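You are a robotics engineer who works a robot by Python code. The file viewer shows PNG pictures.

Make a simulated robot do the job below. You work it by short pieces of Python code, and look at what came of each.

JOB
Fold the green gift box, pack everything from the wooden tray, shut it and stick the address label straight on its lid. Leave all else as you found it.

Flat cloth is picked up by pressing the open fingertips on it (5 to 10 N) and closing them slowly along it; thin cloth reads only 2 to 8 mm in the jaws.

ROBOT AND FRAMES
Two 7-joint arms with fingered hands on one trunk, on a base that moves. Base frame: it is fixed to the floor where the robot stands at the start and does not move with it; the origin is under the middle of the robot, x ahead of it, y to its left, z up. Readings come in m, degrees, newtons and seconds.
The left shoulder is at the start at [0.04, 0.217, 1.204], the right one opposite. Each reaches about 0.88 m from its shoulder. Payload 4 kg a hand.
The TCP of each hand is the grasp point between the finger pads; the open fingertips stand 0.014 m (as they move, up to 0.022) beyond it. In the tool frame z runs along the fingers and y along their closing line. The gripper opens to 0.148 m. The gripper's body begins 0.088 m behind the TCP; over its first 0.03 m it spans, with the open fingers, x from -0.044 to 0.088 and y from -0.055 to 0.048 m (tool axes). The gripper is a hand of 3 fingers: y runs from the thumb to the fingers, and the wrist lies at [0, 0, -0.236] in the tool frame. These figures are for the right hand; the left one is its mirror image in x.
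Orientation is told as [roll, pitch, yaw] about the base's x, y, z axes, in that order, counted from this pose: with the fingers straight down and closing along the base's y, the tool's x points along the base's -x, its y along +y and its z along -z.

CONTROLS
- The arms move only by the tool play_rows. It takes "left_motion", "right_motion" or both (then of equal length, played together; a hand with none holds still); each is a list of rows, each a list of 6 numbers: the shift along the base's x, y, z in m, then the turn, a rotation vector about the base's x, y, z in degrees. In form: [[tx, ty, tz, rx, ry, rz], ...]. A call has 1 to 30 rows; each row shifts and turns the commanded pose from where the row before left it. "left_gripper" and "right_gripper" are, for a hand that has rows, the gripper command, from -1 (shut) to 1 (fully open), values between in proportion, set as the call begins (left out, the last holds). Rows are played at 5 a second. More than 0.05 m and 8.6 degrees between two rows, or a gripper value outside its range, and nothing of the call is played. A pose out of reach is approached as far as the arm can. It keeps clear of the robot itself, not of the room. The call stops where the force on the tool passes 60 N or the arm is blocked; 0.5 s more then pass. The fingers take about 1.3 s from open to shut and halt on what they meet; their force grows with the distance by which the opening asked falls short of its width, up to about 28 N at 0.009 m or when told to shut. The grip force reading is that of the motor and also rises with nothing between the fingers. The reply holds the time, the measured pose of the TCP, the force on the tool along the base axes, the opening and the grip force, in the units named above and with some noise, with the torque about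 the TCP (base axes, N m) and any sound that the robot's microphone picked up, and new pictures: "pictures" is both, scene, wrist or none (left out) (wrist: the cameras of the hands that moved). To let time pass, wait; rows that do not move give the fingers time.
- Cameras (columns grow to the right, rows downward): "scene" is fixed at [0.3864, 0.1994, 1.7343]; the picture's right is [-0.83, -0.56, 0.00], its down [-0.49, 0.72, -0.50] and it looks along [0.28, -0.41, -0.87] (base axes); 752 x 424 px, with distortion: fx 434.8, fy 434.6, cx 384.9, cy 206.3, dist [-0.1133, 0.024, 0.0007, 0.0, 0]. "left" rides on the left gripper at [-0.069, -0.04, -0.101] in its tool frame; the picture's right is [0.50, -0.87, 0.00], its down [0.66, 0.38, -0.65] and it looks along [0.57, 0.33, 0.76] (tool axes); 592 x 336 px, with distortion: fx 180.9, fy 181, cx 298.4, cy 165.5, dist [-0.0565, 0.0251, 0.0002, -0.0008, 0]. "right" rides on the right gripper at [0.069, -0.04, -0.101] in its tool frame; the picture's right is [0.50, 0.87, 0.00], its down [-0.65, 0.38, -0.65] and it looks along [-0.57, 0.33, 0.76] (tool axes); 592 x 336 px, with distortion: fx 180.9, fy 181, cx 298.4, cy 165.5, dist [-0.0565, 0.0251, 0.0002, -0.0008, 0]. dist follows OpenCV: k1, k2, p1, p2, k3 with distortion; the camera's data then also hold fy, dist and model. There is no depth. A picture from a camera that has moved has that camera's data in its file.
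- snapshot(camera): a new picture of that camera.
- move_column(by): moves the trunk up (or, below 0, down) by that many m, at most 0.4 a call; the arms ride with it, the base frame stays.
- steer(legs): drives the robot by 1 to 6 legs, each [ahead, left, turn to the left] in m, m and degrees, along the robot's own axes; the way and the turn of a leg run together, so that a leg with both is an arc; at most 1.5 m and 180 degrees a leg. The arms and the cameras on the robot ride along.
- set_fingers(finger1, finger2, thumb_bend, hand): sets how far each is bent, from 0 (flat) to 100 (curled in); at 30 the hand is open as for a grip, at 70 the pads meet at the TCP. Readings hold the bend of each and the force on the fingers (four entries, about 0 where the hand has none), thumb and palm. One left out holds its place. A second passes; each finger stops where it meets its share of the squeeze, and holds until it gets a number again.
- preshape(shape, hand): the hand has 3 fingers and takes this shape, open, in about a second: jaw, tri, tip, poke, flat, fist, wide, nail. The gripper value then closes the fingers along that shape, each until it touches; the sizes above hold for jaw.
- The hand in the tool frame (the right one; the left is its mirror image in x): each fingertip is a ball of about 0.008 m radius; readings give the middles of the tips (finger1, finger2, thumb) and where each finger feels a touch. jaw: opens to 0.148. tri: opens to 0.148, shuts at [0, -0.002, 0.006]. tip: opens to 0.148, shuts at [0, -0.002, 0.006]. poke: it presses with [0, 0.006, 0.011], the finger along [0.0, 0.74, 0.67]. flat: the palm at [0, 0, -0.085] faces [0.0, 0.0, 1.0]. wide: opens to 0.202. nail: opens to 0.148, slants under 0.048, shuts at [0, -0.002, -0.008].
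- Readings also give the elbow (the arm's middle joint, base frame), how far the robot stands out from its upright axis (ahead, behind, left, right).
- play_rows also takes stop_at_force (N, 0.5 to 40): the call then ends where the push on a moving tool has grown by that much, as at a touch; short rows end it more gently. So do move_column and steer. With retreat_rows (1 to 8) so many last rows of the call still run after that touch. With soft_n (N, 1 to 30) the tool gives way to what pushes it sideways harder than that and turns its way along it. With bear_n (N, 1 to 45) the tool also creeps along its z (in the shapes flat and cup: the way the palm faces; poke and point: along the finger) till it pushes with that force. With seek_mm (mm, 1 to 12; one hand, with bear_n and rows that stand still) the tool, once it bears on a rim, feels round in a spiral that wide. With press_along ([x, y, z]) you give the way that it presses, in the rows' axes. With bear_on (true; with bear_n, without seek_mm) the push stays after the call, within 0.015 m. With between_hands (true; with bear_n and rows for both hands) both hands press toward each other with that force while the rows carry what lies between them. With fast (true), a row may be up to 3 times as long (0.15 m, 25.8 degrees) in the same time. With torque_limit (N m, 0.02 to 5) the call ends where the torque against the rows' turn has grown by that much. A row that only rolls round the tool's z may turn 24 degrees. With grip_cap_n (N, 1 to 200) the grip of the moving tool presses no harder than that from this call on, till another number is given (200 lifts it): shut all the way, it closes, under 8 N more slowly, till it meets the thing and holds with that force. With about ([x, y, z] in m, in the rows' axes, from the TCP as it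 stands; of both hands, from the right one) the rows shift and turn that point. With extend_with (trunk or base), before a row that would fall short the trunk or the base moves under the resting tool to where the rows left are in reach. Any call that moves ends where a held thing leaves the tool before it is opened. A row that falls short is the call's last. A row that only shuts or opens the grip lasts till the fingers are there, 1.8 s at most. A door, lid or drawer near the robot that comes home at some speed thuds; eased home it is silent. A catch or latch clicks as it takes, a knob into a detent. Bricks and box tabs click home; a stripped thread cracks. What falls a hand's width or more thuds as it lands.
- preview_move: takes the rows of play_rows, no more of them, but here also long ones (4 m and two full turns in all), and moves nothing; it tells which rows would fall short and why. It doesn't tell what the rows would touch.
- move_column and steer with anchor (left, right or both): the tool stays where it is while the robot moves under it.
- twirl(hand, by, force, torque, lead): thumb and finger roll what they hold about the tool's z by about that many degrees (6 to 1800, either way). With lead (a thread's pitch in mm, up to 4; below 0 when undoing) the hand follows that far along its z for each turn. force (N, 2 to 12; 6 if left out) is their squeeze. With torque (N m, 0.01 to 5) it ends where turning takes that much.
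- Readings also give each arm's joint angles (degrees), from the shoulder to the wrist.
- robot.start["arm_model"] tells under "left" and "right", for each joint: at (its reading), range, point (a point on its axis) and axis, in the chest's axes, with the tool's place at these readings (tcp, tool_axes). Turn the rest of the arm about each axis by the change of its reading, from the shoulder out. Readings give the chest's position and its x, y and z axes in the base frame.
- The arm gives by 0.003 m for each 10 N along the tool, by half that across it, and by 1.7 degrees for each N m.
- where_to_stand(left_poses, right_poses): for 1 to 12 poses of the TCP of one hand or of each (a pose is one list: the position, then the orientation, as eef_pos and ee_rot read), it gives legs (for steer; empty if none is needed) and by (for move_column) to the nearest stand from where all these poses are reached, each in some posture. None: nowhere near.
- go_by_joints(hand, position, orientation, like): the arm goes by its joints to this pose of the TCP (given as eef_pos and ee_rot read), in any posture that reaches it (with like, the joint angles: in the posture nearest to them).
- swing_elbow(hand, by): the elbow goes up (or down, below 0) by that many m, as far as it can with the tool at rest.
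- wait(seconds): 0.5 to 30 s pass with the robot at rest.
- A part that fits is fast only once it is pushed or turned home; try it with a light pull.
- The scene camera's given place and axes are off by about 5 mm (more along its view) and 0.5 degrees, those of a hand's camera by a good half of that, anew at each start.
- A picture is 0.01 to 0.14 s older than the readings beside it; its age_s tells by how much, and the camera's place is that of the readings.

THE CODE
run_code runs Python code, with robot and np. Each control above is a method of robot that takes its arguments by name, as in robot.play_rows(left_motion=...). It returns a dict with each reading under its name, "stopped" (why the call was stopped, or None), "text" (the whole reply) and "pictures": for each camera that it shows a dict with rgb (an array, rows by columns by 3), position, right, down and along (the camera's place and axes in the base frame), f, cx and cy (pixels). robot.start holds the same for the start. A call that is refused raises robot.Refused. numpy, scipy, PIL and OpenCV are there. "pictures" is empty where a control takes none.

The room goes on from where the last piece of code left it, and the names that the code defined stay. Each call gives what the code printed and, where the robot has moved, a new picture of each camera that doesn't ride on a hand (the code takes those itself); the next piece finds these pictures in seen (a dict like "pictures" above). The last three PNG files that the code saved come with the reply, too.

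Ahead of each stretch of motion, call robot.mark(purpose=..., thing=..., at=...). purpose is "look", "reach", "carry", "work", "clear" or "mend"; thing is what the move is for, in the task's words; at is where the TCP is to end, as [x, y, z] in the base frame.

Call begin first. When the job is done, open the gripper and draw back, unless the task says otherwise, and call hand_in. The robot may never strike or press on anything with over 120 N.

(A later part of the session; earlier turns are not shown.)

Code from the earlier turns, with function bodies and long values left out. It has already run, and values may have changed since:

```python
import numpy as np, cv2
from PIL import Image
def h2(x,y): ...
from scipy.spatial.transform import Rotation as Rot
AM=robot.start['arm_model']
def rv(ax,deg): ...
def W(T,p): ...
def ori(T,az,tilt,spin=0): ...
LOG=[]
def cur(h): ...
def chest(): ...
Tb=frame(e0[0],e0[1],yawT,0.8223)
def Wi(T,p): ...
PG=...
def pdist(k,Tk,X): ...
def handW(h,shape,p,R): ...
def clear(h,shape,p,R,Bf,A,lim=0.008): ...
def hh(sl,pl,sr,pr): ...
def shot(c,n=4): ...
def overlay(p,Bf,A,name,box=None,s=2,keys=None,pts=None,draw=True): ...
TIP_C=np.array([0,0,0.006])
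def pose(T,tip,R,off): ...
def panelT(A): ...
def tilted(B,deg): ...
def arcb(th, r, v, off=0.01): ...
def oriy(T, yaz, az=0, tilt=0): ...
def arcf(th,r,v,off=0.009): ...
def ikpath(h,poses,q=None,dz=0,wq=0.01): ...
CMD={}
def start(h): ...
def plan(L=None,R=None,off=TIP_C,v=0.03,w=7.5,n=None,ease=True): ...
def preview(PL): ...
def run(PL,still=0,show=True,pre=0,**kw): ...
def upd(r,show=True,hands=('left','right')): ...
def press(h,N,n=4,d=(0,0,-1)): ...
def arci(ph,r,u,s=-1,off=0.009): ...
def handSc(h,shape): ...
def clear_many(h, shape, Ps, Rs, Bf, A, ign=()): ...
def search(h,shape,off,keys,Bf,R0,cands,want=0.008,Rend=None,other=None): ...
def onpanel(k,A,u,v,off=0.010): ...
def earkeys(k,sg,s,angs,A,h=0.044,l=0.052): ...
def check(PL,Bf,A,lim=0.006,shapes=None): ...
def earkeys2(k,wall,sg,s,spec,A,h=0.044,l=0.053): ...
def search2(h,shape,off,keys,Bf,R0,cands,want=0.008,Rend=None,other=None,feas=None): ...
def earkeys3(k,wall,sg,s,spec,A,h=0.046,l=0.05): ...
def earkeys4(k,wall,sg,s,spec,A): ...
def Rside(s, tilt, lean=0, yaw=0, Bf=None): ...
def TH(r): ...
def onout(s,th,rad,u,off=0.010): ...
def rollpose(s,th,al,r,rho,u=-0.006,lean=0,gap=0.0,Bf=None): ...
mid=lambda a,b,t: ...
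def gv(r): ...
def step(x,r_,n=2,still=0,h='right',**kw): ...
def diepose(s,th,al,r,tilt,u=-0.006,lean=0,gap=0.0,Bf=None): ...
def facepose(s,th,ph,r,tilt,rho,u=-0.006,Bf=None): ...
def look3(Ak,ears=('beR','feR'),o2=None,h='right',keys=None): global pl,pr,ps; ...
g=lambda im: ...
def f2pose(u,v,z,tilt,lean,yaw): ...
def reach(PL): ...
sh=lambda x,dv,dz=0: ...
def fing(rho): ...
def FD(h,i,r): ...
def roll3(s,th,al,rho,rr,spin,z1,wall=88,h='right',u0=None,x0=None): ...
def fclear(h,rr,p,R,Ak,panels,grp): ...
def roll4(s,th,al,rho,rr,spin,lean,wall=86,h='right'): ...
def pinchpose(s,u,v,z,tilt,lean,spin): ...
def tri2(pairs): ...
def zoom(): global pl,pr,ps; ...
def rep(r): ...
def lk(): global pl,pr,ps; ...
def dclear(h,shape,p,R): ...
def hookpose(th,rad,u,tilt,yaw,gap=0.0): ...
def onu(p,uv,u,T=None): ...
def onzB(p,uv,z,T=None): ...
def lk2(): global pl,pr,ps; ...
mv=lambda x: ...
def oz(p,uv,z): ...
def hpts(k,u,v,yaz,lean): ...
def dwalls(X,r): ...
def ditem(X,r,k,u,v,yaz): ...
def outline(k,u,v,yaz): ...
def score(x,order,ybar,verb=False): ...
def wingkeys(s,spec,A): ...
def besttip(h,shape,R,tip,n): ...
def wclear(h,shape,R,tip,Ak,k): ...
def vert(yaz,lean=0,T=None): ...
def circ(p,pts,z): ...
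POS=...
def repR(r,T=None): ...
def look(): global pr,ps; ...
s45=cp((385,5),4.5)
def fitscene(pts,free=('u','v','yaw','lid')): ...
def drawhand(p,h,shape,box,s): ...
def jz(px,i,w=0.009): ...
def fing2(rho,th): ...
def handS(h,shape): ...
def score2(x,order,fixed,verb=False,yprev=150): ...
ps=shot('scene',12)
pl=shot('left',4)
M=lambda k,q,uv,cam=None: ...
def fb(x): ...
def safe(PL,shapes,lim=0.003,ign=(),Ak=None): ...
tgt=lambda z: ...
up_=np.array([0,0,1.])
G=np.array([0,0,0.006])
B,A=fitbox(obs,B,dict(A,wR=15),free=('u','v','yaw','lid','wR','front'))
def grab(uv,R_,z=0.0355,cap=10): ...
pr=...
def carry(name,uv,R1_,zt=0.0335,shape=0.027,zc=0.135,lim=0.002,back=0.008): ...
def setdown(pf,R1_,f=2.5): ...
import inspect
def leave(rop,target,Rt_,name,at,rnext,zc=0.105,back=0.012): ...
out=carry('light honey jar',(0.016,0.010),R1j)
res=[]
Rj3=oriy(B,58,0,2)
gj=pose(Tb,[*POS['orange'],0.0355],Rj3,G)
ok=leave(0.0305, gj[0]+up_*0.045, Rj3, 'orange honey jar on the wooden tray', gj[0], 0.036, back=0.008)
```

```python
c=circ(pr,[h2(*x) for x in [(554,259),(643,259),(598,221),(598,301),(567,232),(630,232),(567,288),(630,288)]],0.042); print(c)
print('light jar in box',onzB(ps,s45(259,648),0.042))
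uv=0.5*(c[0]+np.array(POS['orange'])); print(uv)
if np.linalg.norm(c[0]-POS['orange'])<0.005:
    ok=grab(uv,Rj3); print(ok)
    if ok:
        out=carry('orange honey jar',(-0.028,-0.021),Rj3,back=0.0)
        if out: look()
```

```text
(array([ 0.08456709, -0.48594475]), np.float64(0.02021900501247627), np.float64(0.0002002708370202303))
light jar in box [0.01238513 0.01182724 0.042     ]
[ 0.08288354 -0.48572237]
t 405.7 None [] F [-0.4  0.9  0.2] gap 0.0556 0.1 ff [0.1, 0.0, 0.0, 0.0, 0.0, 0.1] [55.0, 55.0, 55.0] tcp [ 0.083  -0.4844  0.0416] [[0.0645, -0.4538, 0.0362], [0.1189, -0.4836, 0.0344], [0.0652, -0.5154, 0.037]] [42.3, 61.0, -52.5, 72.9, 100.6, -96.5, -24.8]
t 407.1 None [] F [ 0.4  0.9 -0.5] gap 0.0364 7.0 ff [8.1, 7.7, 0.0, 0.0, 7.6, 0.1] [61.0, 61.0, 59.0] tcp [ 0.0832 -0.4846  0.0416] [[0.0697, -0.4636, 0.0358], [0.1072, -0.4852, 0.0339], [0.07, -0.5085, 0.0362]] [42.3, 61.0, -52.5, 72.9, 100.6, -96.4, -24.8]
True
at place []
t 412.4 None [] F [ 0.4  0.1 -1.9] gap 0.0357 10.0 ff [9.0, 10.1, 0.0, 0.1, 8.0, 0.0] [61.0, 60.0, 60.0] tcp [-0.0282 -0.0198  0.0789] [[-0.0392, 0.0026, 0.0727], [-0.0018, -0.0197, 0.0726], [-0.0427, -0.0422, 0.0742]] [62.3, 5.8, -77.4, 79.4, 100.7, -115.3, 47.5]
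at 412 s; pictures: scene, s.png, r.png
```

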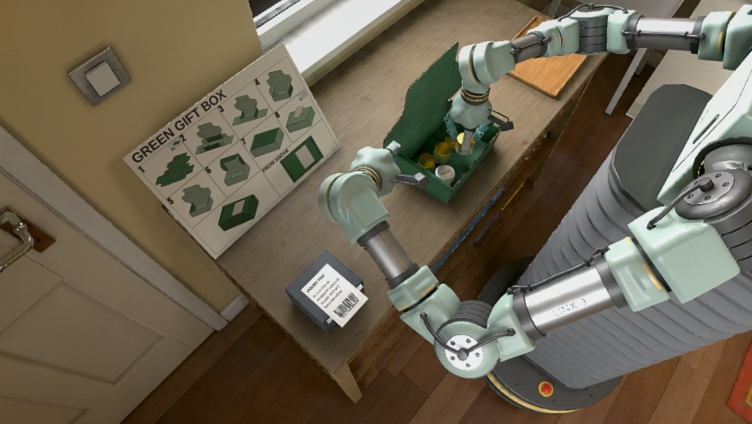

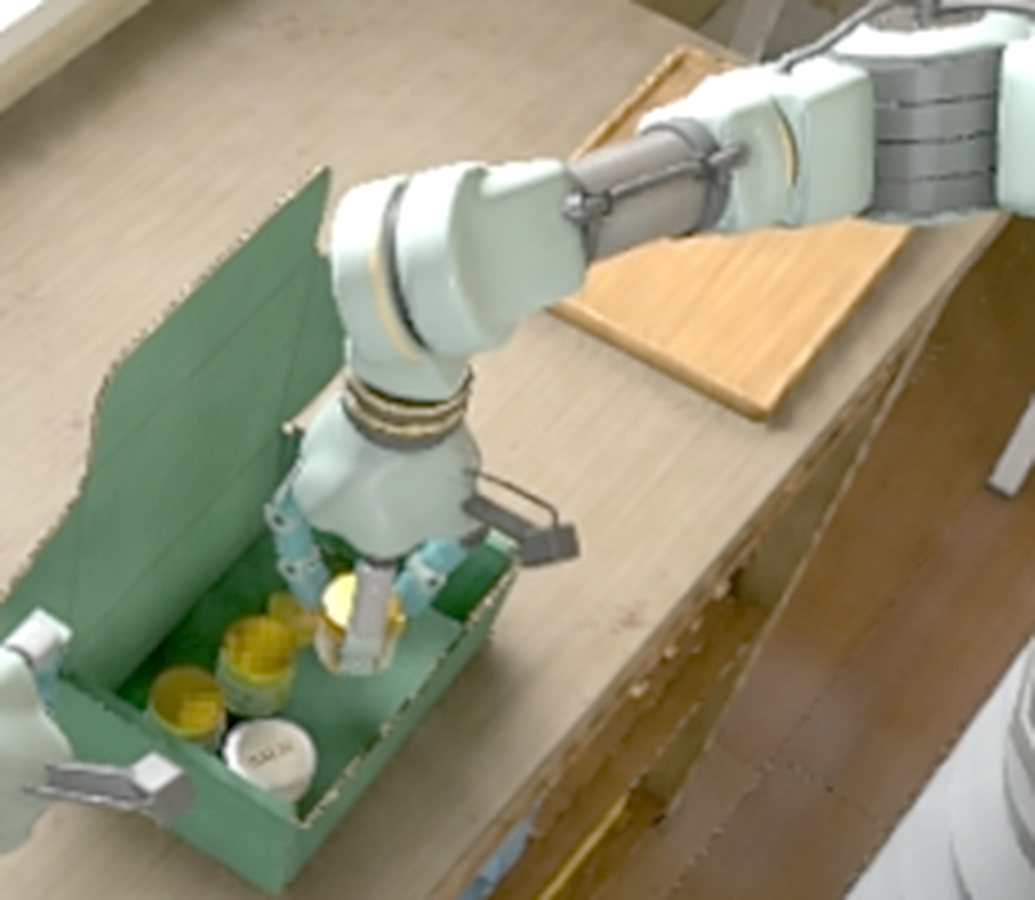

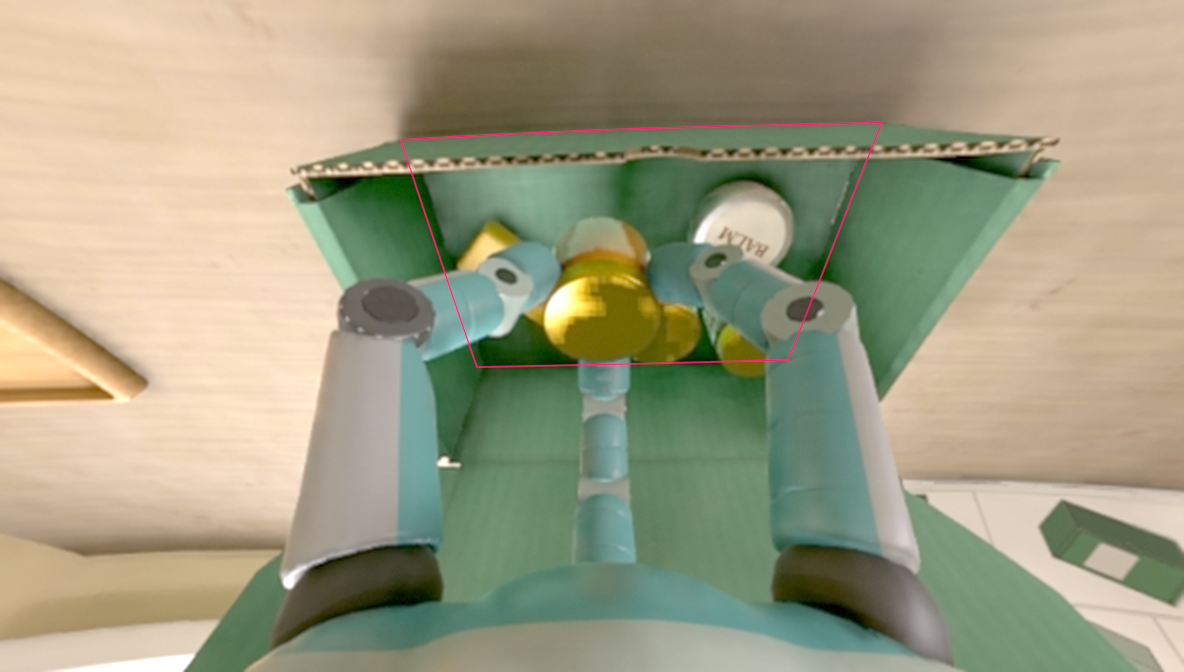

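```python
r=setdown(*out)
look()
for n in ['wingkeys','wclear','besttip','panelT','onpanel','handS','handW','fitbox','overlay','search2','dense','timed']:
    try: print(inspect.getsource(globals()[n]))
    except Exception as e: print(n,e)
print(PG, A, TIP_C, G)
```

```text
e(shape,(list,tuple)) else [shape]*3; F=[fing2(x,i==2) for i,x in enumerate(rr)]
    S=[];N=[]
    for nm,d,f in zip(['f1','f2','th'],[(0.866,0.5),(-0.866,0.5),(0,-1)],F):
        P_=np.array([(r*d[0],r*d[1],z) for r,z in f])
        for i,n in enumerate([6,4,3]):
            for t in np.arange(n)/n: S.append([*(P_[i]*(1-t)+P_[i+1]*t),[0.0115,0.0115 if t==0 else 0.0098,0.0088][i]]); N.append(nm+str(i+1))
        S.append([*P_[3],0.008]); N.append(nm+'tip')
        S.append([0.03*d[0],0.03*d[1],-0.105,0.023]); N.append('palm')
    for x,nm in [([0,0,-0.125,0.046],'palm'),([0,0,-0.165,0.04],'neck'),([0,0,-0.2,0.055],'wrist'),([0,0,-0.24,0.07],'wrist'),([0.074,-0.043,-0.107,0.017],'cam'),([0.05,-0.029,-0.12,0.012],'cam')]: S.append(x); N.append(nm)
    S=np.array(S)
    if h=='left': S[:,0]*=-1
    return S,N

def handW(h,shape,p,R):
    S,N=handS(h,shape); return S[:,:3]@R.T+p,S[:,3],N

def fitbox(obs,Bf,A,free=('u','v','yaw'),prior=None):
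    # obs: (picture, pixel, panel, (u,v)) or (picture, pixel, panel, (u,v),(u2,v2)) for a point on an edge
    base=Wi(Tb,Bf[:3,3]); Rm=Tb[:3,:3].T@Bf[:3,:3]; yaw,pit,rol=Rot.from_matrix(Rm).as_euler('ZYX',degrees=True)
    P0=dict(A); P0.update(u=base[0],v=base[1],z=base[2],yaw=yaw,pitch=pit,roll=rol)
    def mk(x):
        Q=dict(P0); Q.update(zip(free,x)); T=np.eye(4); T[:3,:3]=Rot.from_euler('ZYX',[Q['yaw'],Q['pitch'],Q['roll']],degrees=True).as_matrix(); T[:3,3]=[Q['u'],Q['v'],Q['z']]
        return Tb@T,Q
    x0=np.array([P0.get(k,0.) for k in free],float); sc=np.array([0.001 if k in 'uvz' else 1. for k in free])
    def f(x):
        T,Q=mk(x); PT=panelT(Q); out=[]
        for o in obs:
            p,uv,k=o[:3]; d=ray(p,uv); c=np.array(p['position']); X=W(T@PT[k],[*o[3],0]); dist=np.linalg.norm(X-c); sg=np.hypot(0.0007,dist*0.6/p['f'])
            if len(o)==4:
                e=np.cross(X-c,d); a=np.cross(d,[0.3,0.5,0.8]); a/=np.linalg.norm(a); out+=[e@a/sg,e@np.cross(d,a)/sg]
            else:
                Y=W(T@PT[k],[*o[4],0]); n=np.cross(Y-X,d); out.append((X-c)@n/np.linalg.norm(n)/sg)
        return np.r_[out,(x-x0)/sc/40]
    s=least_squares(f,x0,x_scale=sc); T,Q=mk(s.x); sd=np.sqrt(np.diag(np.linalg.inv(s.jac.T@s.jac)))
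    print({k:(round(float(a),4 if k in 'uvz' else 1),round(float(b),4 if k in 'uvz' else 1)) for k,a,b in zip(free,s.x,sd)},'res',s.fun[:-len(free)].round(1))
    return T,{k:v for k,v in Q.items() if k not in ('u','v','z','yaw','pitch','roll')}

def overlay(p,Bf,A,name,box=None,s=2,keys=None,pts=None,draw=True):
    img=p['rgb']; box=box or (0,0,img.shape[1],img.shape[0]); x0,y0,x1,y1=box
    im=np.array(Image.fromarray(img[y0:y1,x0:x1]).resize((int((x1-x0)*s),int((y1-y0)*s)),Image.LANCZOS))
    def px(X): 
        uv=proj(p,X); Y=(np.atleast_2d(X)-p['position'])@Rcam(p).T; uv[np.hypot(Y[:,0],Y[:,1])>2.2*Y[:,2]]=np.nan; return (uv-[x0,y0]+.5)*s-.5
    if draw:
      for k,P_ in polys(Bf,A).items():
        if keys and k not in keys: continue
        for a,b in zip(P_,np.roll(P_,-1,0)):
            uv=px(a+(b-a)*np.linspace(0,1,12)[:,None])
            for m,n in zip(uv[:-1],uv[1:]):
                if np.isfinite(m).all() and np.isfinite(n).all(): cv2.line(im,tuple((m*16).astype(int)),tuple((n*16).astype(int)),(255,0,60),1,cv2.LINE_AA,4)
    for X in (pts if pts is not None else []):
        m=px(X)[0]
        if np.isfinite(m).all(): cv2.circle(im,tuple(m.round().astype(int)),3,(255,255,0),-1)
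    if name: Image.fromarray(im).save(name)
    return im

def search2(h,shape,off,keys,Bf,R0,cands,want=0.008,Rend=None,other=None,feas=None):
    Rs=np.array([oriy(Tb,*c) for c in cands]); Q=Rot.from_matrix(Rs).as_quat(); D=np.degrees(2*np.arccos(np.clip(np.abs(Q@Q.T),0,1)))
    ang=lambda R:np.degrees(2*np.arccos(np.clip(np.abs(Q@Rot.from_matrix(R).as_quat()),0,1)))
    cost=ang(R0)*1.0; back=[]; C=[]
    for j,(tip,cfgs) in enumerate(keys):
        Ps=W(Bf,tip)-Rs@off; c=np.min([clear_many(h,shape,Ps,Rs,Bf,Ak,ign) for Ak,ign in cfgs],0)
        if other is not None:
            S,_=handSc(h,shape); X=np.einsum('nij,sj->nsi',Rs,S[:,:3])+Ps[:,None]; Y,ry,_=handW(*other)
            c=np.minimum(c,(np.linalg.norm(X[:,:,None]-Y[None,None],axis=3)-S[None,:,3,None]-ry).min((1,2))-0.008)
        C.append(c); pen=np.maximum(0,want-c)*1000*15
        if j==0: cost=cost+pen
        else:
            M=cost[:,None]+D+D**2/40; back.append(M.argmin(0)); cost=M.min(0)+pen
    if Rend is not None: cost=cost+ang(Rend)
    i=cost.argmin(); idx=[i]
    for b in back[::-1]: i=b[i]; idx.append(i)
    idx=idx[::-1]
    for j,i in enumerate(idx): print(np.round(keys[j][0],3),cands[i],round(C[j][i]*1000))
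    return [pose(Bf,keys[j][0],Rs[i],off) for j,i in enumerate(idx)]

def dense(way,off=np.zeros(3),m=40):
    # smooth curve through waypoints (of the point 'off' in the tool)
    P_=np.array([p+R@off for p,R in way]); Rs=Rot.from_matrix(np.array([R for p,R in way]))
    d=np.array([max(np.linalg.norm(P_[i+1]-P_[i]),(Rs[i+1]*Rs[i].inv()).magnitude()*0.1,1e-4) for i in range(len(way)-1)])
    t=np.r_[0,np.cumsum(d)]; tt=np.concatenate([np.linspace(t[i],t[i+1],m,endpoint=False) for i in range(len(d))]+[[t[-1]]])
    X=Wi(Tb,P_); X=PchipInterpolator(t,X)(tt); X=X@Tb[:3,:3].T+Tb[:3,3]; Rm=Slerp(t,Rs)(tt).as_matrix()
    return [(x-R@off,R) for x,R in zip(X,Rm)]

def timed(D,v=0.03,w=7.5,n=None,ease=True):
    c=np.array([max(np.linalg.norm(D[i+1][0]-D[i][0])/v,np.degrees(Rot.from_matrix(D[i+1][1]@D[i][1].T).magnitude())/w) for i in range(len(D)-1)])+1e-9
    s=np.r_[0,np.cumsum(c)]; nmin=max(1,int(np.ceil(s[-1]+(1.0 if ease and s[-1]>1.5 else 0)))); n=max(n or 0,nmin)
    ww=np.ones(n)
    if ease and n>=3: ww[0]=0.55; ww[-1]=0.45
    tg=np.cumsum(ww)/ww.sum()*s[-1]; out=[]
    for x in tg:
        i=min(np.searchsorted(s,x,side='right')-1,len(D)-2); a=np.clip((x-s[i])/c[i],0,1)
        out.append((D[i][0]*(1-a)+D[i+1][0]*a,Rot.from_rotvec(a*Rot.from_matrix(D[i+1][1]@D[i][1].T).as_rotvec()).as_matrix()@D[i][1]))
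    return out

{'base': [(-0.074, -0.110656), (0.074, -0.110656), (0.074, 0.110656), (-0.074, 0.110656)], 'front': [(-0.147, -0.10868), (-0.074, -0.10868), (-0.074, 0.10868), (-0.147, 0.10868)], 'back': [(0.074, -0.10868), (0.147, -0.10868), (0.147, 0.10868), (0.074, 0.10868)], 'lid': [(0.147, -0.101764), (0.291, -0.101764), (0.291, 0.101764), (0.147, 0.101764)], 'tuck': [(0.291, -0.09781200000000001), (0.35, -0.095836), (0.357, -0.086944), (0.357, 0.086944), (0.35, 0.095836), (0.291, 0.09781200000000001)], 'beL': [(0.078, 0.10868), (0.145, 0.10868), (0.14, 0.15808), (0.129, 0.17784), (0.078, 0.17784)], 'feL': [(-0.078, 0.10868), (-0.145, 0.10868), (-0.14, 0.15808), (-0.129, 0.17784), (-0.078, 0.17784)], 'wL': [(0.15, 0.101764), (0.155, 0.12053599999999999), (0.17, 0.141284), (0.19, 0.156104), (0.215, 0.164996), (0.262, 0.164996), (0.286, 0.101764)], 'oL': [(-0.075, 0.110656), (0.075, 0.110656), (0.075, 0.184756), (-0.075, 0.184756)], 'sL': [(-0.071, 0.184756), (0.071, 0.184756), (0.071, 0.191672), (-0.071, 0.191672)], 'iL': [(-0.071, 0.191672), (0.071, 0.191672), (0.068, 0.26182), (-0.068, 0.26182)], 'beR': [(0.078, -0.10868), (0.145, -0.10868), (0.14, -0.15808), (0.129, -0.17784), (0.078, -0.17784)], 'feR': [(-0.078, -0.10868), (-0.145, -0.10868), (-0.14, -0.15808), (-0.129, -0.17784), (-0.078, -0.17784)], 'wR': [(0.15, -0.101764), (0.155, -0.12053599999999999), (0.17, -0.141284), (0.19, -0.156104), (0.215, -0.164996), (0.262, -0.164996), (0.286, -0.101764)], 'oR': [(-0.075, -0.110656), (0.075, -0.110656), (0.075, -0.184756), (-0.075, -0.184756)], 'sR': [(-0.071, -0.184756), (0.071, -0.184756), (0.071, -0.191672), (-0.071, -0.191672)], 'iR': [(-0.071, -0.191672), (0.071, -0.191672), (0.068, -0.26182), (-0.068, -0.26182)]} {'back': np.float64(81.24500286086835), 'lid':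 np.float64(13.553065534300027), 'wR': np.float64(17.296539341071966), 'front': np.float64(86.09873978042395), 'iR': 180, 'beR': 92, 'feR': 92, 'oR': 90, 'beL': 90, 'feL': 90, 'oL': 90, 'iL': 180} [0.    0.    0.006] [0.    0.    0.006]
at 415 s; pictures: scene, s.png, r.png
```

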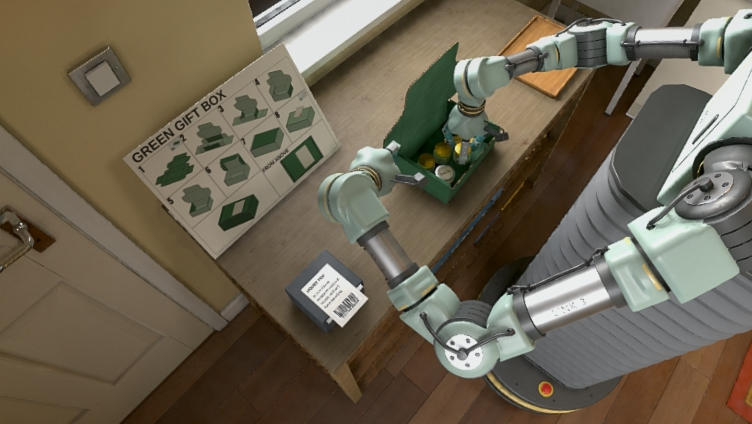

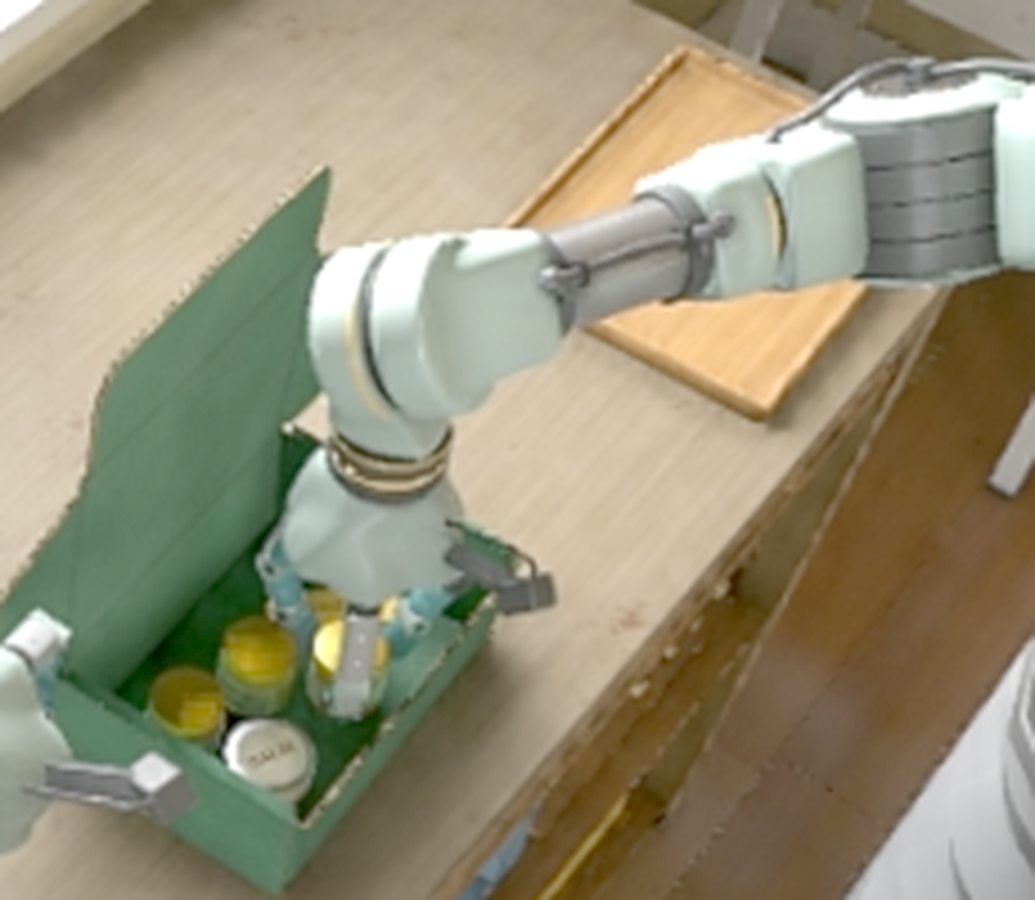

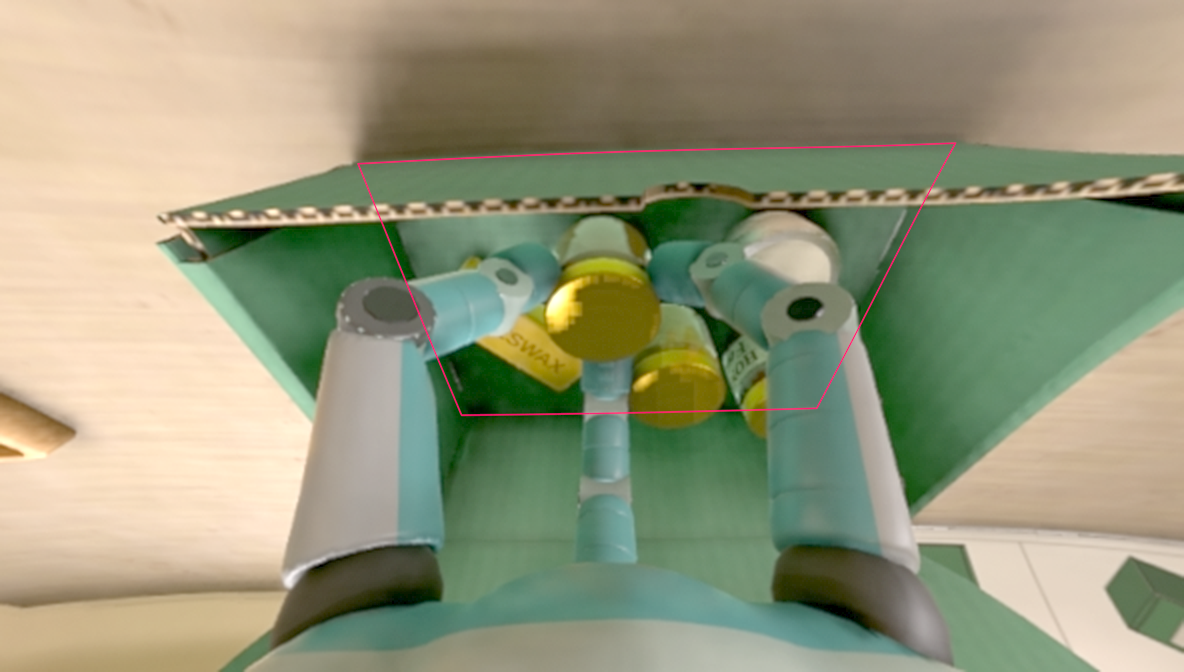

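```python
repR(r,B); print(LOG[-2]['right_wrist_force'])
```

```text
t 415.4 stopped in row 6 (right hand): the force on the tool changed by as much as was asked; the commanded pose now lies on the row's line, as far along as the tool got ["stopped in row 6 (right hand): the force on the tool changed by as much as was asked; the commanded pose now lies on the row's line, as far along as the tool got"] F [-0.6  1.  -1.1] gap 0.0357 9.6 ff [9.8, 11.0, 0.0, 0.0, 8.3, 0.1] [60.0, 61.0, 60.0] tcp [-0.0277 -0.0225  0.0386] [[-0.0391, 0.0016, 0.0329], [-0.0013, -0.0224, 0.032], [-0.0416, -0.0431, 0.0344]] [57.7, 4.5, -75.9, 74.0, 94.4, -111.9, 41.3]
[-0.6, -0.1, -0.2]
at 415 s; pictures: none, as the robot has not moved
```

```python
print(r['text']); print(Tb.round(4)); print(B.round(4)); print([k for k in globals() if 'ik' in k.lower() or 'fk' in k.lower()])
print(robot.start['arm_model']['left'])
```

```text
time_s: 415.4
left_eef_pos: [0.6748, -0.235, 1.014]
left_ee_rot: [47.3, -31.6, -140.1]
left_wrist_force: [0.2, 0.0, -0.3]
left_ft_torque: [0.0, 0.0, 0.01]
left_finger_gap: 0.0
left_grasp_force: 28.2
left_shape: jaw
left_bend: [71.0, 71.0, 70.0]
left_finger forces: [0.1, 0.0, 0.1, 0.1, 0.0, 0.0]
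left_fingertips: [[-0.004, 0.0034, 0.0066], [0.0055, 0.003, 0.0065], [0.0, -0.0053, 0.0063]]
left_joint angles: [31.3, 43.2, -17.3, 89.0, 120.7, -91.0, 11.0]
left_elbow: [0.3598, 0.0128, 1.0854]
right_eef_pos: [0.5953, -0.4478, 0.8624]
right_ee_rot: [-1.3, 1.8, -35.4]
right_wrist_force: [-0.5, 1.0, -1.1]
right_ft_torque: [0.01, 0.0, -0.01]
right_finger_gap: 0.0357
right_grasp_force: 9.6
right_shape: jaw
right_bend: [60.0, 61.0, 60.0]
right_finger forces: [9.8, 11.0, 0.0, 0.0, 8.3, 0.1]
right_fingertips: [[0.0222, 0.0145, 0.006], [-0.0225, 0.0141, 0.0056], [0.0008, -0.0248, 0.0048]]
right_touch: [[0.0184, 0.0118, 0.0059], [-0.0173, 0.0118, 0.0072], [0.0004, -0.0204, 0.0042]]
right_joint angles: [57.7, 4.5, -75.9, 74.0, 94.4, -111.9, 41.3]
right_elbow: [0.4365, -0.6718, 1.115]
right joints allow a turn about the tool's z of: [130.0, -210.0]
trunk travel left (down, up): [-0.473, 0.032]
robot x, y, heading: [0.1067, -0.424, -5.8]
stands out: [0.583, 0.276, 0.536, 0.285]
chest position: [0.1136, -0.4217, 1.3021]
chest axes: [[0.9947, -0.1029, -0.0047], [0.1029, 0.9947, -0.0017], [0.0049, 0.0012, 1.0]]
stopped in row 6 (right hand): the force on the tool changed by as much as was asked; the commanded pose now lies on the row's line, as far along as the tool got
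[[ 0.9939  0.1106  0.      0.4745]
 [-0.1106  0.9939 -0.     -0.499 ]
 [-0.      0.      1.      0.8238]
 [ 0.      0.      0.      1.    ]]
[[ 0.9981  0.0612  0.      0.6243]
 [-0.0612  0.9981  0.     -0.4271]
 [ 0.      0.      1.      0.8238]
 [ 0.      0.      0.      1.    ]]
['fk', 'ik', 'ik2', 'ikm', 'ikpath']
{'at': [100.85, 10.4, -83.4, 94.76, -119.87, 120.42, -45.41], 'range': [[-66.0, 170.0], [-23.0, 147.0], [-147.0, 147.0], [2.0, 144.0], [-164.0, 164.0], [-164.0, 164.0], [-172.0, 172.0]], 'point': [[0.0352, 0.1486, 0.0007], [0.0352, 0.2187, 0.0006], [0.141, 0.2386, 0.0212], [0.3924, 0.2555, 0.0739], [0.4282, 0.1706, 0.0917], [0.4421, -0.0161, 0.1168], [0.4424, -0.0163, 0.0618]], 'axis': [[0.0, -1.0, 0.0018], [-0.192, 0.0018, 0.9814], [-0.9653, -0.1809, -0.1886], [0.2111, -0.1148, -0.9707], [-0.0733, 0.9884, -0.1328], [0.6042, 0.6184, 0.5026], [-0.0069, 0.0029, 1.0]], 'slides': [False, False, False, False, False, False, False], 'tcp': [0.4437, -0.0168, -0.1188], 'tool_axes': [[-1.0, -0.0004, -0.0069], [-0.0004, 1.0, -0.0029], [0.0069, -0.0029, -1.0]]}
at 415 s; pictures: none, as the robot has not moved
```

```python
def shoulder(h,dz=0):
    c=chest(); return c[0]+c[1]@np.array(AM[h]['point'][1])+[0,0,dz]
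def wdist(h,p,R,dz=0): return np.linalg.norm(p+R@[0,0,-0.236]-shoulder(h,dz))
def touchpose(h,shape,R,k,Ak,uv,side=1,gap=0.0,Bf=None):
    # slide the hand along the panel normal until it touches; returns pose, name of the touching part and where (panel coords)
    Bf=B if Bf is None else Bf; T=Bf@panelT(Ak)[k]; n=-T[:3,2]*side; p0=W(T,[*uv,-0.001])-R@TIP_C
    X,r_,N=handW(h,shape,p0,R); s=0.09
    for it in range(60):
        d=pdist(k,T,X+n*s)-r_; m=d.min()-gap
        if m<1e-4: break
        s-=m
    i=d.argmin(); return (p0+n*s,R),N[i],Wi(T,X[i]+n*s)[:2].round(3),round(s,4)
print(Wi(B,shoulder('left')),Wi(B,shoulder('right')), Wi(B,cur('left')[0]))
A.update(tuck=0,wL=0)
res=[]
for az in [115,120,125,130,140,150]:
  for tl in [55,65,75,85]:
    for sp_ in range(-90,91,15):
      for v_ in [0.097,0.101]:
        R_=ori(B,az,tl,sp_); (p,_),nm,at,s=touchpose('left',0.008,R_,'lid',A,(0.147+0.12,v_),side=-1)
        X,r_,N=handW('left',0.008,p,R_); nt=np.array([not (x.endswith('tip') or x.endswith('3')) for x in N])
        cw=(pdist('wL',B@panelT(A)['wL'],X[nt])-r_[nt]).min(); cw2=(pdist('wL',B@panelT(A)['wL'],X)-r_).min()
        ct=min((pdist('tuck',B@panelT(dict(A,tuck=t))['tuck'],X)-r_).min() for t in (80,90,100,106,112,118))
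        co=min((pdist(q,B@panelT(A)[q],X)-r_).min() for q in ('oL','front'))
        res.append((round(min(cw,ct,cw2+0.008)*1000,1),az,tl,sp_,v_,nm,at.tolist(),round(cw*1000),round(cw2*1000),round(ct*1000),round(co*1000),round(wdist('left',p,R_),3)))
res.sort(key=lambda x:-x[0])
for x in res[:25]: print(x)
```

```text
[-0.46572785  0.19115546  0.4783393 ] [-0.48384991 -0.24156745  0.47987557] [0.03867332 0.19480198 0.19017653]
(np.float64(1.1), 125, 85, -75, 0.101, 'f2tip', [0.261, 0.105], 2, 0, 1, 90, np.float64(0.485))
(np.float64(0.8), 130, 85, -75, 0.101, 'f2tip', [0.261, 0.105], 5, -1, 1, 90, np.float64(0.469))
(np.float64(0.2), 115, 85, -90, 0.101, 'f1tip', [0.274, 0.102], 3, -1, 0, 83, np.float64(0.519))
(np.float64(-0.4), 120, 85, -90, 0.101, 'f1tip', [0.274, 0.102], 6, -1, 0, 83, np.float64(0.501))
(np.float64(-0.6), 120, 85, -75, 0.101, 'f2tip', [0.261, 0.104], -1, -1, 1, 90, np.float64(0.502))
(np.float64(-0.8), 115, 85, 45, 0.101, 'thtip', [0.261, 0.104], -1, -1, 1, 82, np.float64(0.519))
(np.float64(-0.8), 120, 85, 45, 0.101, 'thtip', [0.261, 0.104], 4, 0, -1, 76, np.float64(0.502))
(np.float64(-0.9), 115, 75, -90, 0.101, 'f13', [0.28, 0.107], 5, -2, -1, 91, np.float64(0.499))
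(np.float64(-0.9), 120, 75, -75, 0.101, 'f1tip', [0.274, 0.1], 0, -1, -1, 96, np.float64(0.483))
(np.float64(-0.9), 125, 75, -75, 0.101, 'f1tip', [0.274, 0.101], 3, 0, -1, 96, np.float64(0.466))
(np.float64(-0.9), 125, 85, -90, 0.101, 'f1tip', [0.274, 0.103], 9, 0, -1, 82, np.float64(0.485))
(np.float64(-0.9), 130, 75, -75, 0.101, 'f1tip', [0.274, 0.101], 7, 0, -1, 96, np.float64(0.449))
(np.float64(-1.0), 115, 75, 45, 0.101, 'thtip', [0.261, 0.105], -1, -1, -1, 101, np.float64(0.5))
(np.float64(-1.3), 120, 85, 60, 0.101, 'thtip', [0.263, 0.105], -1, -1, -1, 85, np.float64(0.501))
(np.float64(-1.4), 125, 85, 60, 0.101, 'thtip', [0.263, 0.105], 3, -1, -1, 80, np.float64(0.484))
(np.float64(-1.5), 120, 75, -90, 0.101, 'f1tip', [0.273, 0.101], 8, -1, -1, 91, np.float64(0.482))
(np.float64(-1.6), 120, 75, 45, 0.101, 'f2tip', [0.274, 0.1], 4, 0, -2, 96, np.float64(0.483))
(np.float64(-1.6), 125, 85, -60, 0.101, 'f2tip', [0.263, 0.105], -2, -2, -1, 90, np.float64(0.484))
(np.float64(-1.6), 130, 85, -90, 0.101, 'f1tip', [0.274, 0.103], 11, 0, -2, 82, np.float64(0.469))
(np.float64(-1.7), 130, 85, -60, 0.101, 'f2tip', [0.263, 0.106], 1, -1, -2, 90, np.float64(0.469))
(np.float64(-1.7), 130, 85, 60, 0.101, 'thtip', [0.263, 0.106], 7, -1, -2, 74, np.float64(0.469))
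(np.float64(-2.0), 115, 85, -90, 0.097, 'f13', [0.279, 0.105], 4, -1, -2, 81, np.float64(0.517))
(np.float64(-2.1), 125, 75, -90, 0.101, 'f1tip', [0.273, 0.102], 11, -1, -2, 91, np.float64(0.465))
(np.float64(-2.2), 120, 85, -90, 0.097, 'f13', [0.279, 0.105], 6, -1, -2, 81, np.float64(0.5))
(np.float64(-2.3), 115, 85, 30, 0.101, 'f2tip', [0.274, 0.102], 7, -1, -2, 78, np.float64(0.519))
at 415 s; pictures: none, as the robot has not moved
```

```python
res=[]; Rl0=cur('left')[1]; TT=panelT(A); TK=[B@panelT(dict(A,tuck=t))['tuck'] for t in (85,95,105,115)]
for az in [115,120,125,130,135,145]:
  for tl in [60,70,80,90]:
    for sp_ in range(-105,-14,15):
      for v_ in [0.101,0.104]:
       for a_ in [0.105,0.112,0.119]:
        R_=ori(B,az,tl,sp_); (p,_),nm,at,s=touchpose('left',0.008,R_,'lid',A,(0.147+a_,v_),side=-1)
        X,r_,N=handW('left',0.008,p,R_); nt=np.array([not (x.endswith('tip') or x.endswith('3')) for x in N])
        dw=pdist('wL',B@TT['wL'],X)-r_; cw=dw[nt].min(); cw2=dw.min()
        ct=min((pdist('tuck',T_,X)-r_).min() for T_ in TK)
        if cw>0.003 and cw2>-0.0015 and ct>0.004: res.append((at[0]-0.147,az,tl,sp_,v_,a_,nm,at.tolist(),round(cw*1000),round(cw2*1000),round(ct*1000),round(np.degrees(Rot.from_matrix(R_@Rl0.T).magnitude()))))
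res.sort(key=lambda x:-x[0])
for x in res[:30]: print(x)
```

```text
(np.float64(0.12600000000000003), 120, 90, -90, 0.104, 0.119, 'f1tip', [0.273, 0.106], 4, -1, 4, 65)
(np.float64(0.11900000000000002), 120, 90, -90, 0.101, 0.112, 'f1tip', [0.266, 0.103], 4, -1, 8, 65)
(np.float64(0.11900000000000002), 120, 90, -90, 0.104, 0.112, 'f1tip', [0.266, 0.106], 4, -1, 10, 65)
(np.float64(0.11900000000000002), 125, 70, -75, 0.104, 0.112, 'f1tip', [0.266, 0.103], 4, 0, 5, 48)
(np.float64(0.11900000000000002), 125, 90, -90, 0.101, 0.112, 'f1tip', [0.266, 0.103], 6, 0, 7, 67)
(np.float64(0.11900000000000002), 125, 90, -90, 0.104, 0.112, 'f1tip', [0.266, 0.106], 6, -1, 9, 67)
(np.float64(0.11900000000000002), 130, 70, -75, 0.104, 0.112, 'f1tip', [0.266, 0.103], 7, 0, 5, 52)
(np.float64(0.11900000000000002), 130, 80, -75, 0.101, 0.112, 'f1tip', [0.266, 0.101], 6, 0, 5, 54)
(np.float64(0.11900000000000002), 130, 80, -75, 0.104, 0.112, 'f1tip', [0.266, 0.104], 5, 0, 7, 54)
(np.float64(0.11900000000000002), 130, 90, -90, 0.104, 0.112, 'f1tip', [0.266, 0.107], 8, -1, 7, 69)
(np.float64(0.11900000000000002), 135, 80, -75, 0.104, 0.112, 'f1tip', [0.266, 0.105], 8, 0, 4, 58)
(np.float64(0.11800000000000002), 120, 80, -90, 0.101, 0.112, 'f1tip', [0.265, 0.102], 4, -1, 6, 61)
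(np.float64(0.11800000000000002), 125, 80, -90, 0.101, 0.112, 'f1tip', [0.265, 0.102], 6, -1, 5, 64)
(np.float64(0.11800000000000002), 125, 80, -90, 0.104, 0.112, 'f1tip', [0.265, 0.105], 6, -1, 7, 64)
(np.float64(0.11800000000000002), 130, 80, -90, 0.104, 0.112, 'f1tip', [0.265, 0.106], 8, -1, 5, 67)
(np.float64(0.11300000000000002), 145, 80, -60, 0.104, 0.105, 'f1tip', [0.26, 0.103], 9, -1, 5, 55)
(np.float64(0.11200000000000002), 125, 70, -75, 0.101, 0.105, 'f1tip', [0.259, 0.1], 4, 0, 6, 48)
(np.float64(0.11200000000000002), 125, 70, -75, 0.104, 0.105, 'f1tip', [0.259, 0.103], 4, 0, 8, 48)
(np.float64(0.11200000000000002), 125, 90, -90, 0.101, 0.105, 'f1tip', [0.259, 0.103], 3, 0, 10, 67)
(np.float64(0.11200000000000002), 130, 70, -75, 0.101, 0.105, 'f1tip', [0.259, 0.1], 5, 0, 5, 52)
(np.float64(0.11200000000000002), 130, 70, -75, 0.104, 0.105, 'f1tip', [0.259, 0.103], 6, 0, 8, 52)
(np.float64(0.11200000000000002), 130, 80, -75, 0.101, 0.105, 'f1tip', [0.259, 0.101], 6, 0, 8, 54)
(np.float64(0.11200000000000002), 130, 80, -75, 0.104, 0.105, 'f1tip', [0.259, 0.104], 5, 0, 11, 54)
(np.float64(0.11200000000000002), 130, 90, -90, 0.101, 0.105, 'f1tip', [0.259, 0.104], 5, 0, 7, 69)
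(np.float64(0.11200000000000002), 130, 90, -90, 0.104, 0.105, 'f1tip', [0.259, 0.107], 5, -1, 9, 69)
(np.float64(0.11200000000000002), 135, 70, -75, 0.104, 0.105, 'f1tip', [0.259, 0.104], 7, 0, 5, 55)
(np.float64(0.11200000000000002), 135, 80, -75, 0.101, 0.105, 'f1tip', [0.259, 0.102], 9, 0, 5, 58)
(np.float64(0.11200000000000002), 135, 80, -75, 0.104, 0.105, 'f1tip', [0.259, 0.105], 8, 0, 8, 58)
(np.float64(0.11200000000000002), 135, 90, -90, 0.101, 0.105, 'f1tip', [0.259, 0.104], 8, 0, 4, 72)
(np.float64(0.11100000000000002), 130, 80, -90, 0.104, 0.105, 'f1tip', [0.258, 0.106], 3, -1, 7, 67)
at 415 s; pictures: none, as the robot has not moved
```

```python
RLs=ori(B,128,72,-75); PLs,nm,at,s=touchpose('left',0.008,RLs,'lid',A,(0.147+0.110,0.102),side=-1); print(nm,at,s,Wi(B,PLs[0]),clear('left',0.008,*PLs,B,A,0.006))
def Rsw(yaz,sig,beta): # vertical hand, leaned sig toward -v, then beta toward -u
    return rv(B[:3,1],-beta)@oriy(B,yaz,-90,sig)
for yaz in [60,75,90]:
  for sig in [25,35]:
    print(yaz,sig)
    for tau,beta,b in [(0,-5,0.056),(20,0,0.055),(45,5,0.053),(70,12,0.05),(90,18,0.05),(112,22,0.05)]:
        Ak=dict(A,tuck=tau); R_=Rsw(yaz,sig,beta); P_,nm,at,s=touchpose('right',0.008,R_,'tuck',Ak,(0.291+b,0.072))
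        print('  ',tau,nm,at,s,Wi(B,P_[0]).round(3),round(wdist('right',*P_),3),hh(0.008,PLs,0.008,P_),[c for c in clear('right',0.008,*P_,B,Ak,0.01) if c[1]!='tuck'])
```

```text
f1tip [0.264 0.101] 0.0127 [0.05973619 0.10649666 0.1815553 ] [(0, 'lid', 'f1tip'), (0, 'wL', 'f13'), (0, 'wL', 'f1tip'), (1, 'lid', 'f13'), (1, 'wL', 'f2tip'), (2, 'lid', 'f2tip'), (2, 'wL', 'f23'), (6, 'wL', 'f22')]
60 25
   0 f13 [0.359 0.08 ] 0.0146 [0.083 0.069 0.277] 0.623 (55, 'f12', 'f1tip') []
   20 thtip [0.345 0.066] 0.0139 [0.063 0.069 0.276] 0.586 (50, 'f12', 'f1tip') []
   45 thtip [0.345 0.066] 0.0139 [0.041 0.069 0.265] 0.549 (45, 'f12', 'f1tip') []
   70 thtip [0.343 0.066] 0.0134 [0.027 0.069 0.246] 0.513 (36, 'cam', 'f12') []
   90 thtip [0.344 0.066] 0.0128 [0.02  0.069 0.228] 0.489 (27, 'cam', 'f12') []
   112 thtip [0.345 0.066] 0.0116 [0.021 0.069 0.207] 0.48 (23, 'th2', 'f1tip') []
60 35
   0 th2 [0.363 0.035] 0.0189 [0.088 0.069 0.277] 0.614 (58, 'f12', 'f1tip') []
   20 thtip [0.344 0.066] 0.0143 [0.063 0.069 0.275] 0.574 (51, 'f12', 'f1tip') []
   45 thtip [0.344 0.066] 0.0146 [0.042 0.069 0.265] 0.538 (46, 'f12', 'f1tip') []
   70 thtip [0.343 0.066] 0.0144 [0.028 0.069 0.246] 0.505 (42, 'f12', 'f2tip') []
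   90 thtip [0.344 0.066] 0.0138 [0.021 0.069 0.229] 0.482 (36, 'cam', 'f12') []
   112 thtip [0.345 0.066] 0.0126 [0.021 0.069 0.208] 0.475 (24, 'th2', 'f1tip') []
75 25
   0 f13 [0.359 0.078] 0.0177 [0.087 0.069 0.277] 0.626 (57, 'f12', 'f1tip') []
   20 f13 [0.36  0.078] 0.0142 [0.063 0.069 0.276] 0.586 (50, 'f12', 'f1tip') []
   45 thtip [0.343 0.065] 0.0128 [0.04  0.069 0.264] 0.548 (46, 'f12', 'f1tip') []
   70 thtip [0.341 0.065] 0.0129 [0.027 0.069 0.245] 0.513 (35, 'cam', 'f12') []
   90 thtip [0.342 0.065] 0.0127 [0.021 0.069 0.228] 0.489 (30, 'cam', 'f12') []
   112 thtip [0.343 0.065] 0.0121 [0.021 0.069 0.208] 0.48 (24, 'th2', 'f1tip') []
75 35
   0 f13 [0.36  0.076] 0.0173 [0.086 0.069 0.277] 0.612 (57, 'f12', 'f1tip') []
   20 f13 [0.36  0.076] 0.0135 [0.062 0.069 0.275] 0.574 (51, 'f12', 'f1tip') []
   45 thtip [0.342 0.066] 0.0136 [0.041 0.069 0.264] 0.538 (47, 'f12', 'f1tip') []
   70 thtip [0.341 0.066] 0.0139 [0.027 0.069 0.246] 0.504 (41, 'f12', 'f2tip') []
   90 thtip [0.342 0.066] 0.0138 [0.021 0.069 0.229] 0.482 (38, 'th2', 'f1tip') []
   112 thtip [0.343 0.066] 0.0132 [0.021 0.069 0.208] 0.475 (25, 'th2', 'f1tip') []
90 25
   0 f13 [0.358 0.076] 0.0202 [0.089 0.069 0.278] 0.628 (58, 'f12', 'f1tip') []
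   20 f13 [0.359 0.076] 0.0168 [0.065 0.069 0.277] 0.588 (52, 'f12', 'f1tip') []
   45 f1tip [0.35  0.076] 0.0127 [0.04  0.069 0.264] 0.548 (45, 'f12', 'f2tip') []
   70 thtip [0.339 0.065] 0.012 [0.027 0.069 0.245] 0.513 (39, 'cam', 'f12') []
   90 thtip [0.34  0.065] 0.0123 [0.021 0.069 0.228] 0.489 (37, 'th2', 'f1tip') []
   112 thtip [0.341 0.065] 0.0124 [0.021 0.069 0.208] 0.48 (25, 'th2', 'f1tip') []
90 35
   0 f13 [0.359 0.074] 0.0201 [0.089 0.069 0.277] 0.615 (58, 'f12', 'f1tip') []
   20 f13 [0.36  0.074] 0.0165 [0.065 0.069 0.276] 0.576 (52, 'f12', 'f1tip') []
   45 f1tip [0.351 0.075] 0.0123 [0.04  0.069 0.263] 0.537 (46, 'f12', 'f2tip') []
   70 thtip [0.339 0.065] 0.0131 [0.027 0.069 0.245] 0.504 (40, 'f12', 'f2tip') []
   90 thtip [0.34  0.065] 0.0135 [0.021 0.069 0.229] 0.483 (38, 'f12', 'f2tip') []
   112 thtip [0.341 0.065] 0.0136 [0.02  0.069 0.209] 0.475 (26, 'th2', 'f1tip') []
at 415 s; pictures: none, as the robot has not moved
```

```python
CMD.clear(); p0,R0=cur('right'); b0=Wi(B,p0); Rs0=Rsw(68,31,0)
P1=plan(R=[(p0+up_*0.03,R0),(W(B,[b0[0]+0.003,b0[1],0.088]),R0)],v=0.024)
CMD['right']=P1['right'][-1]
KR=[(W(B,[-0.022,-0.01,0.14]),mid(R0,Rs0,0.08)),(W(B,[-0.01,0.025,0.23]),mid(R0,Rs0,0.5)),(W(B,[0.02,0.055,0.30]),mid(R0,Rs0,0.9)),(W(B,[0.06,0.067,0.318]),Rs0),(W(B,[0.09,0.069,0.311]),Rs0)]
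Rl0=cur('left')[1]
KL=[(W(B,[0.028,0.15,0.186]),mid(Rl0,RLs,0.7)),(PLs[0]-B[:3,0]*0.014,RLs)]
P2=plan(L=KL,R=KR,v=0.036,w=8); CMD.clear()
ok=safe(P1,{'left':0.008,'right':0.0305},0.002) and safe({'left':[cur('left')]+P2['left'],'right':P1['right'][-1:]+P2['right']},{'left':0.008,'right':0.008},0.005) and safe({'right':P1['right'][-1:]+P2['right'][:6]},{'left':0.008,'right':0.0305},0.004)
print(ok,len(P2['left']),wdist('right',*KR[-1]),ikpath('right',P2['right'][::4]),ikpath('left',P2['left'][::4]))
```

```text
True 10 0.6051019142825578 [([63, 6, -73, 80, 104, -121, 49], 0.0, 0, [0.13, 0.07, 0.34]), ([72, 7, -65, 85, 114, -116, 44], 0.0, 0, [0.14, 0.05, 0.46]), ([82, 1, -62, 59, 119, -101, 15], 0.0, 0, [0.22, 0.04, 0.52])] [([31, 43, -18, 89, 120, -88, 13], 0.0, 0, [0.1, 0.46, 0.32]), ([21, 44, -17, 98, 113, -67, 25], 0.0, 0, [0.06, 0.44, 0.29]), ([18, 39, -22, 105, 93, -47, 48], 0.0, 0, [0.03, 0.38, 0.26])]
at 415 s; pictures: scene
```

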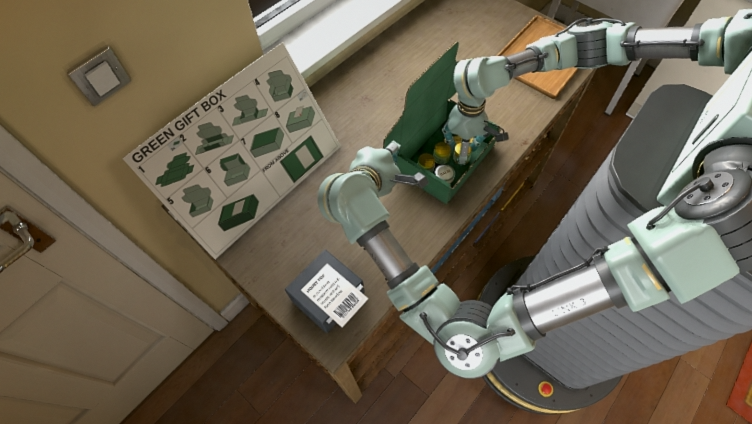

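```python
def look3b(box=(365,0,535,205),s=5,draw=True,keys=None,n=4):
    global ps,pl,pr
    ps=shot('scene',n); pl=shot('left',2); pr=shot('right',2)
    Image.fromarray(g(overlay(ps,B,A,None,box=box,s=s,draw=draw,keys=keys))).save('s.png')
    Image.fromarray(g(overlay(pl,B,A,None,s=2,draw=draw,keys=keys))).save('l.png'); Image.fromarray(g(overlay(pr,B,A,None,s=2,draw=draw,keys=keys))).save('r.png')
robot.mark(purpose='clear',thing='orange honey jar',at=list(map(float,P1['right'][-1][0])))
r=run(P1,show=False,pre=3,right_gripper=float(gv(0.0305))); repR(r,B)
if not r['stopped']:
    robot.mark(purpose='reach',thing='tuck flap of the green gift box',at=list(map(float,KR[-1][0])))
    r=run(plan(L=KL,R=KR,v=0.03,w=7),show=False,right_gripper=-1,grip_cap_n=200); rep(r)
    KK=['lid','tuck','wL','wR','front','back','oL','oR']
    look3b(keys=KK)
```

```text
t 417.9 None [] F [ 0.5 -0.1 -0.4] gap 0.0456 0.1 ff [0.1, 0.1, 0.0, 0.0, 0.0, 0.1] [58.0, 58.0, 57.0] tcp [-0.0259 -0.0219  0.0882] [[-0.0399, 0.0053, 0.0822], [0.0039, -0.0232, 0.0815], [-0.0433, -0.0486, 0.0825]] [63.1, 5.8, -76.6, 78.8, 102.7, -116.9, 47.6]
t 421.1 None []
  left F [ 0.  -0.6 -0.6] ff [0.1, 0.0, 0.1, 0.0, 0.1, 0.0] [71.0, 71.0, 70.0] [[0.0508, 0.1014, 0.1843], [0.0505, 0.105, 0.1755], [0.0429, 0.0995, 0.1789]]
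  right F [ 0.3  0.1 -0.6] ff [0.0, 0.1, 0.0, 0.1, 0.1, 0.0] [71.0, 71.0, 70.0] [[0.0901, 0.0769, 0.3077], [0.0992, 0.0742, 0.3063], [0.0913, 0.0674, 0.3036]]
at 421 s; pictures: scene, s.png, l.png, r.png
```

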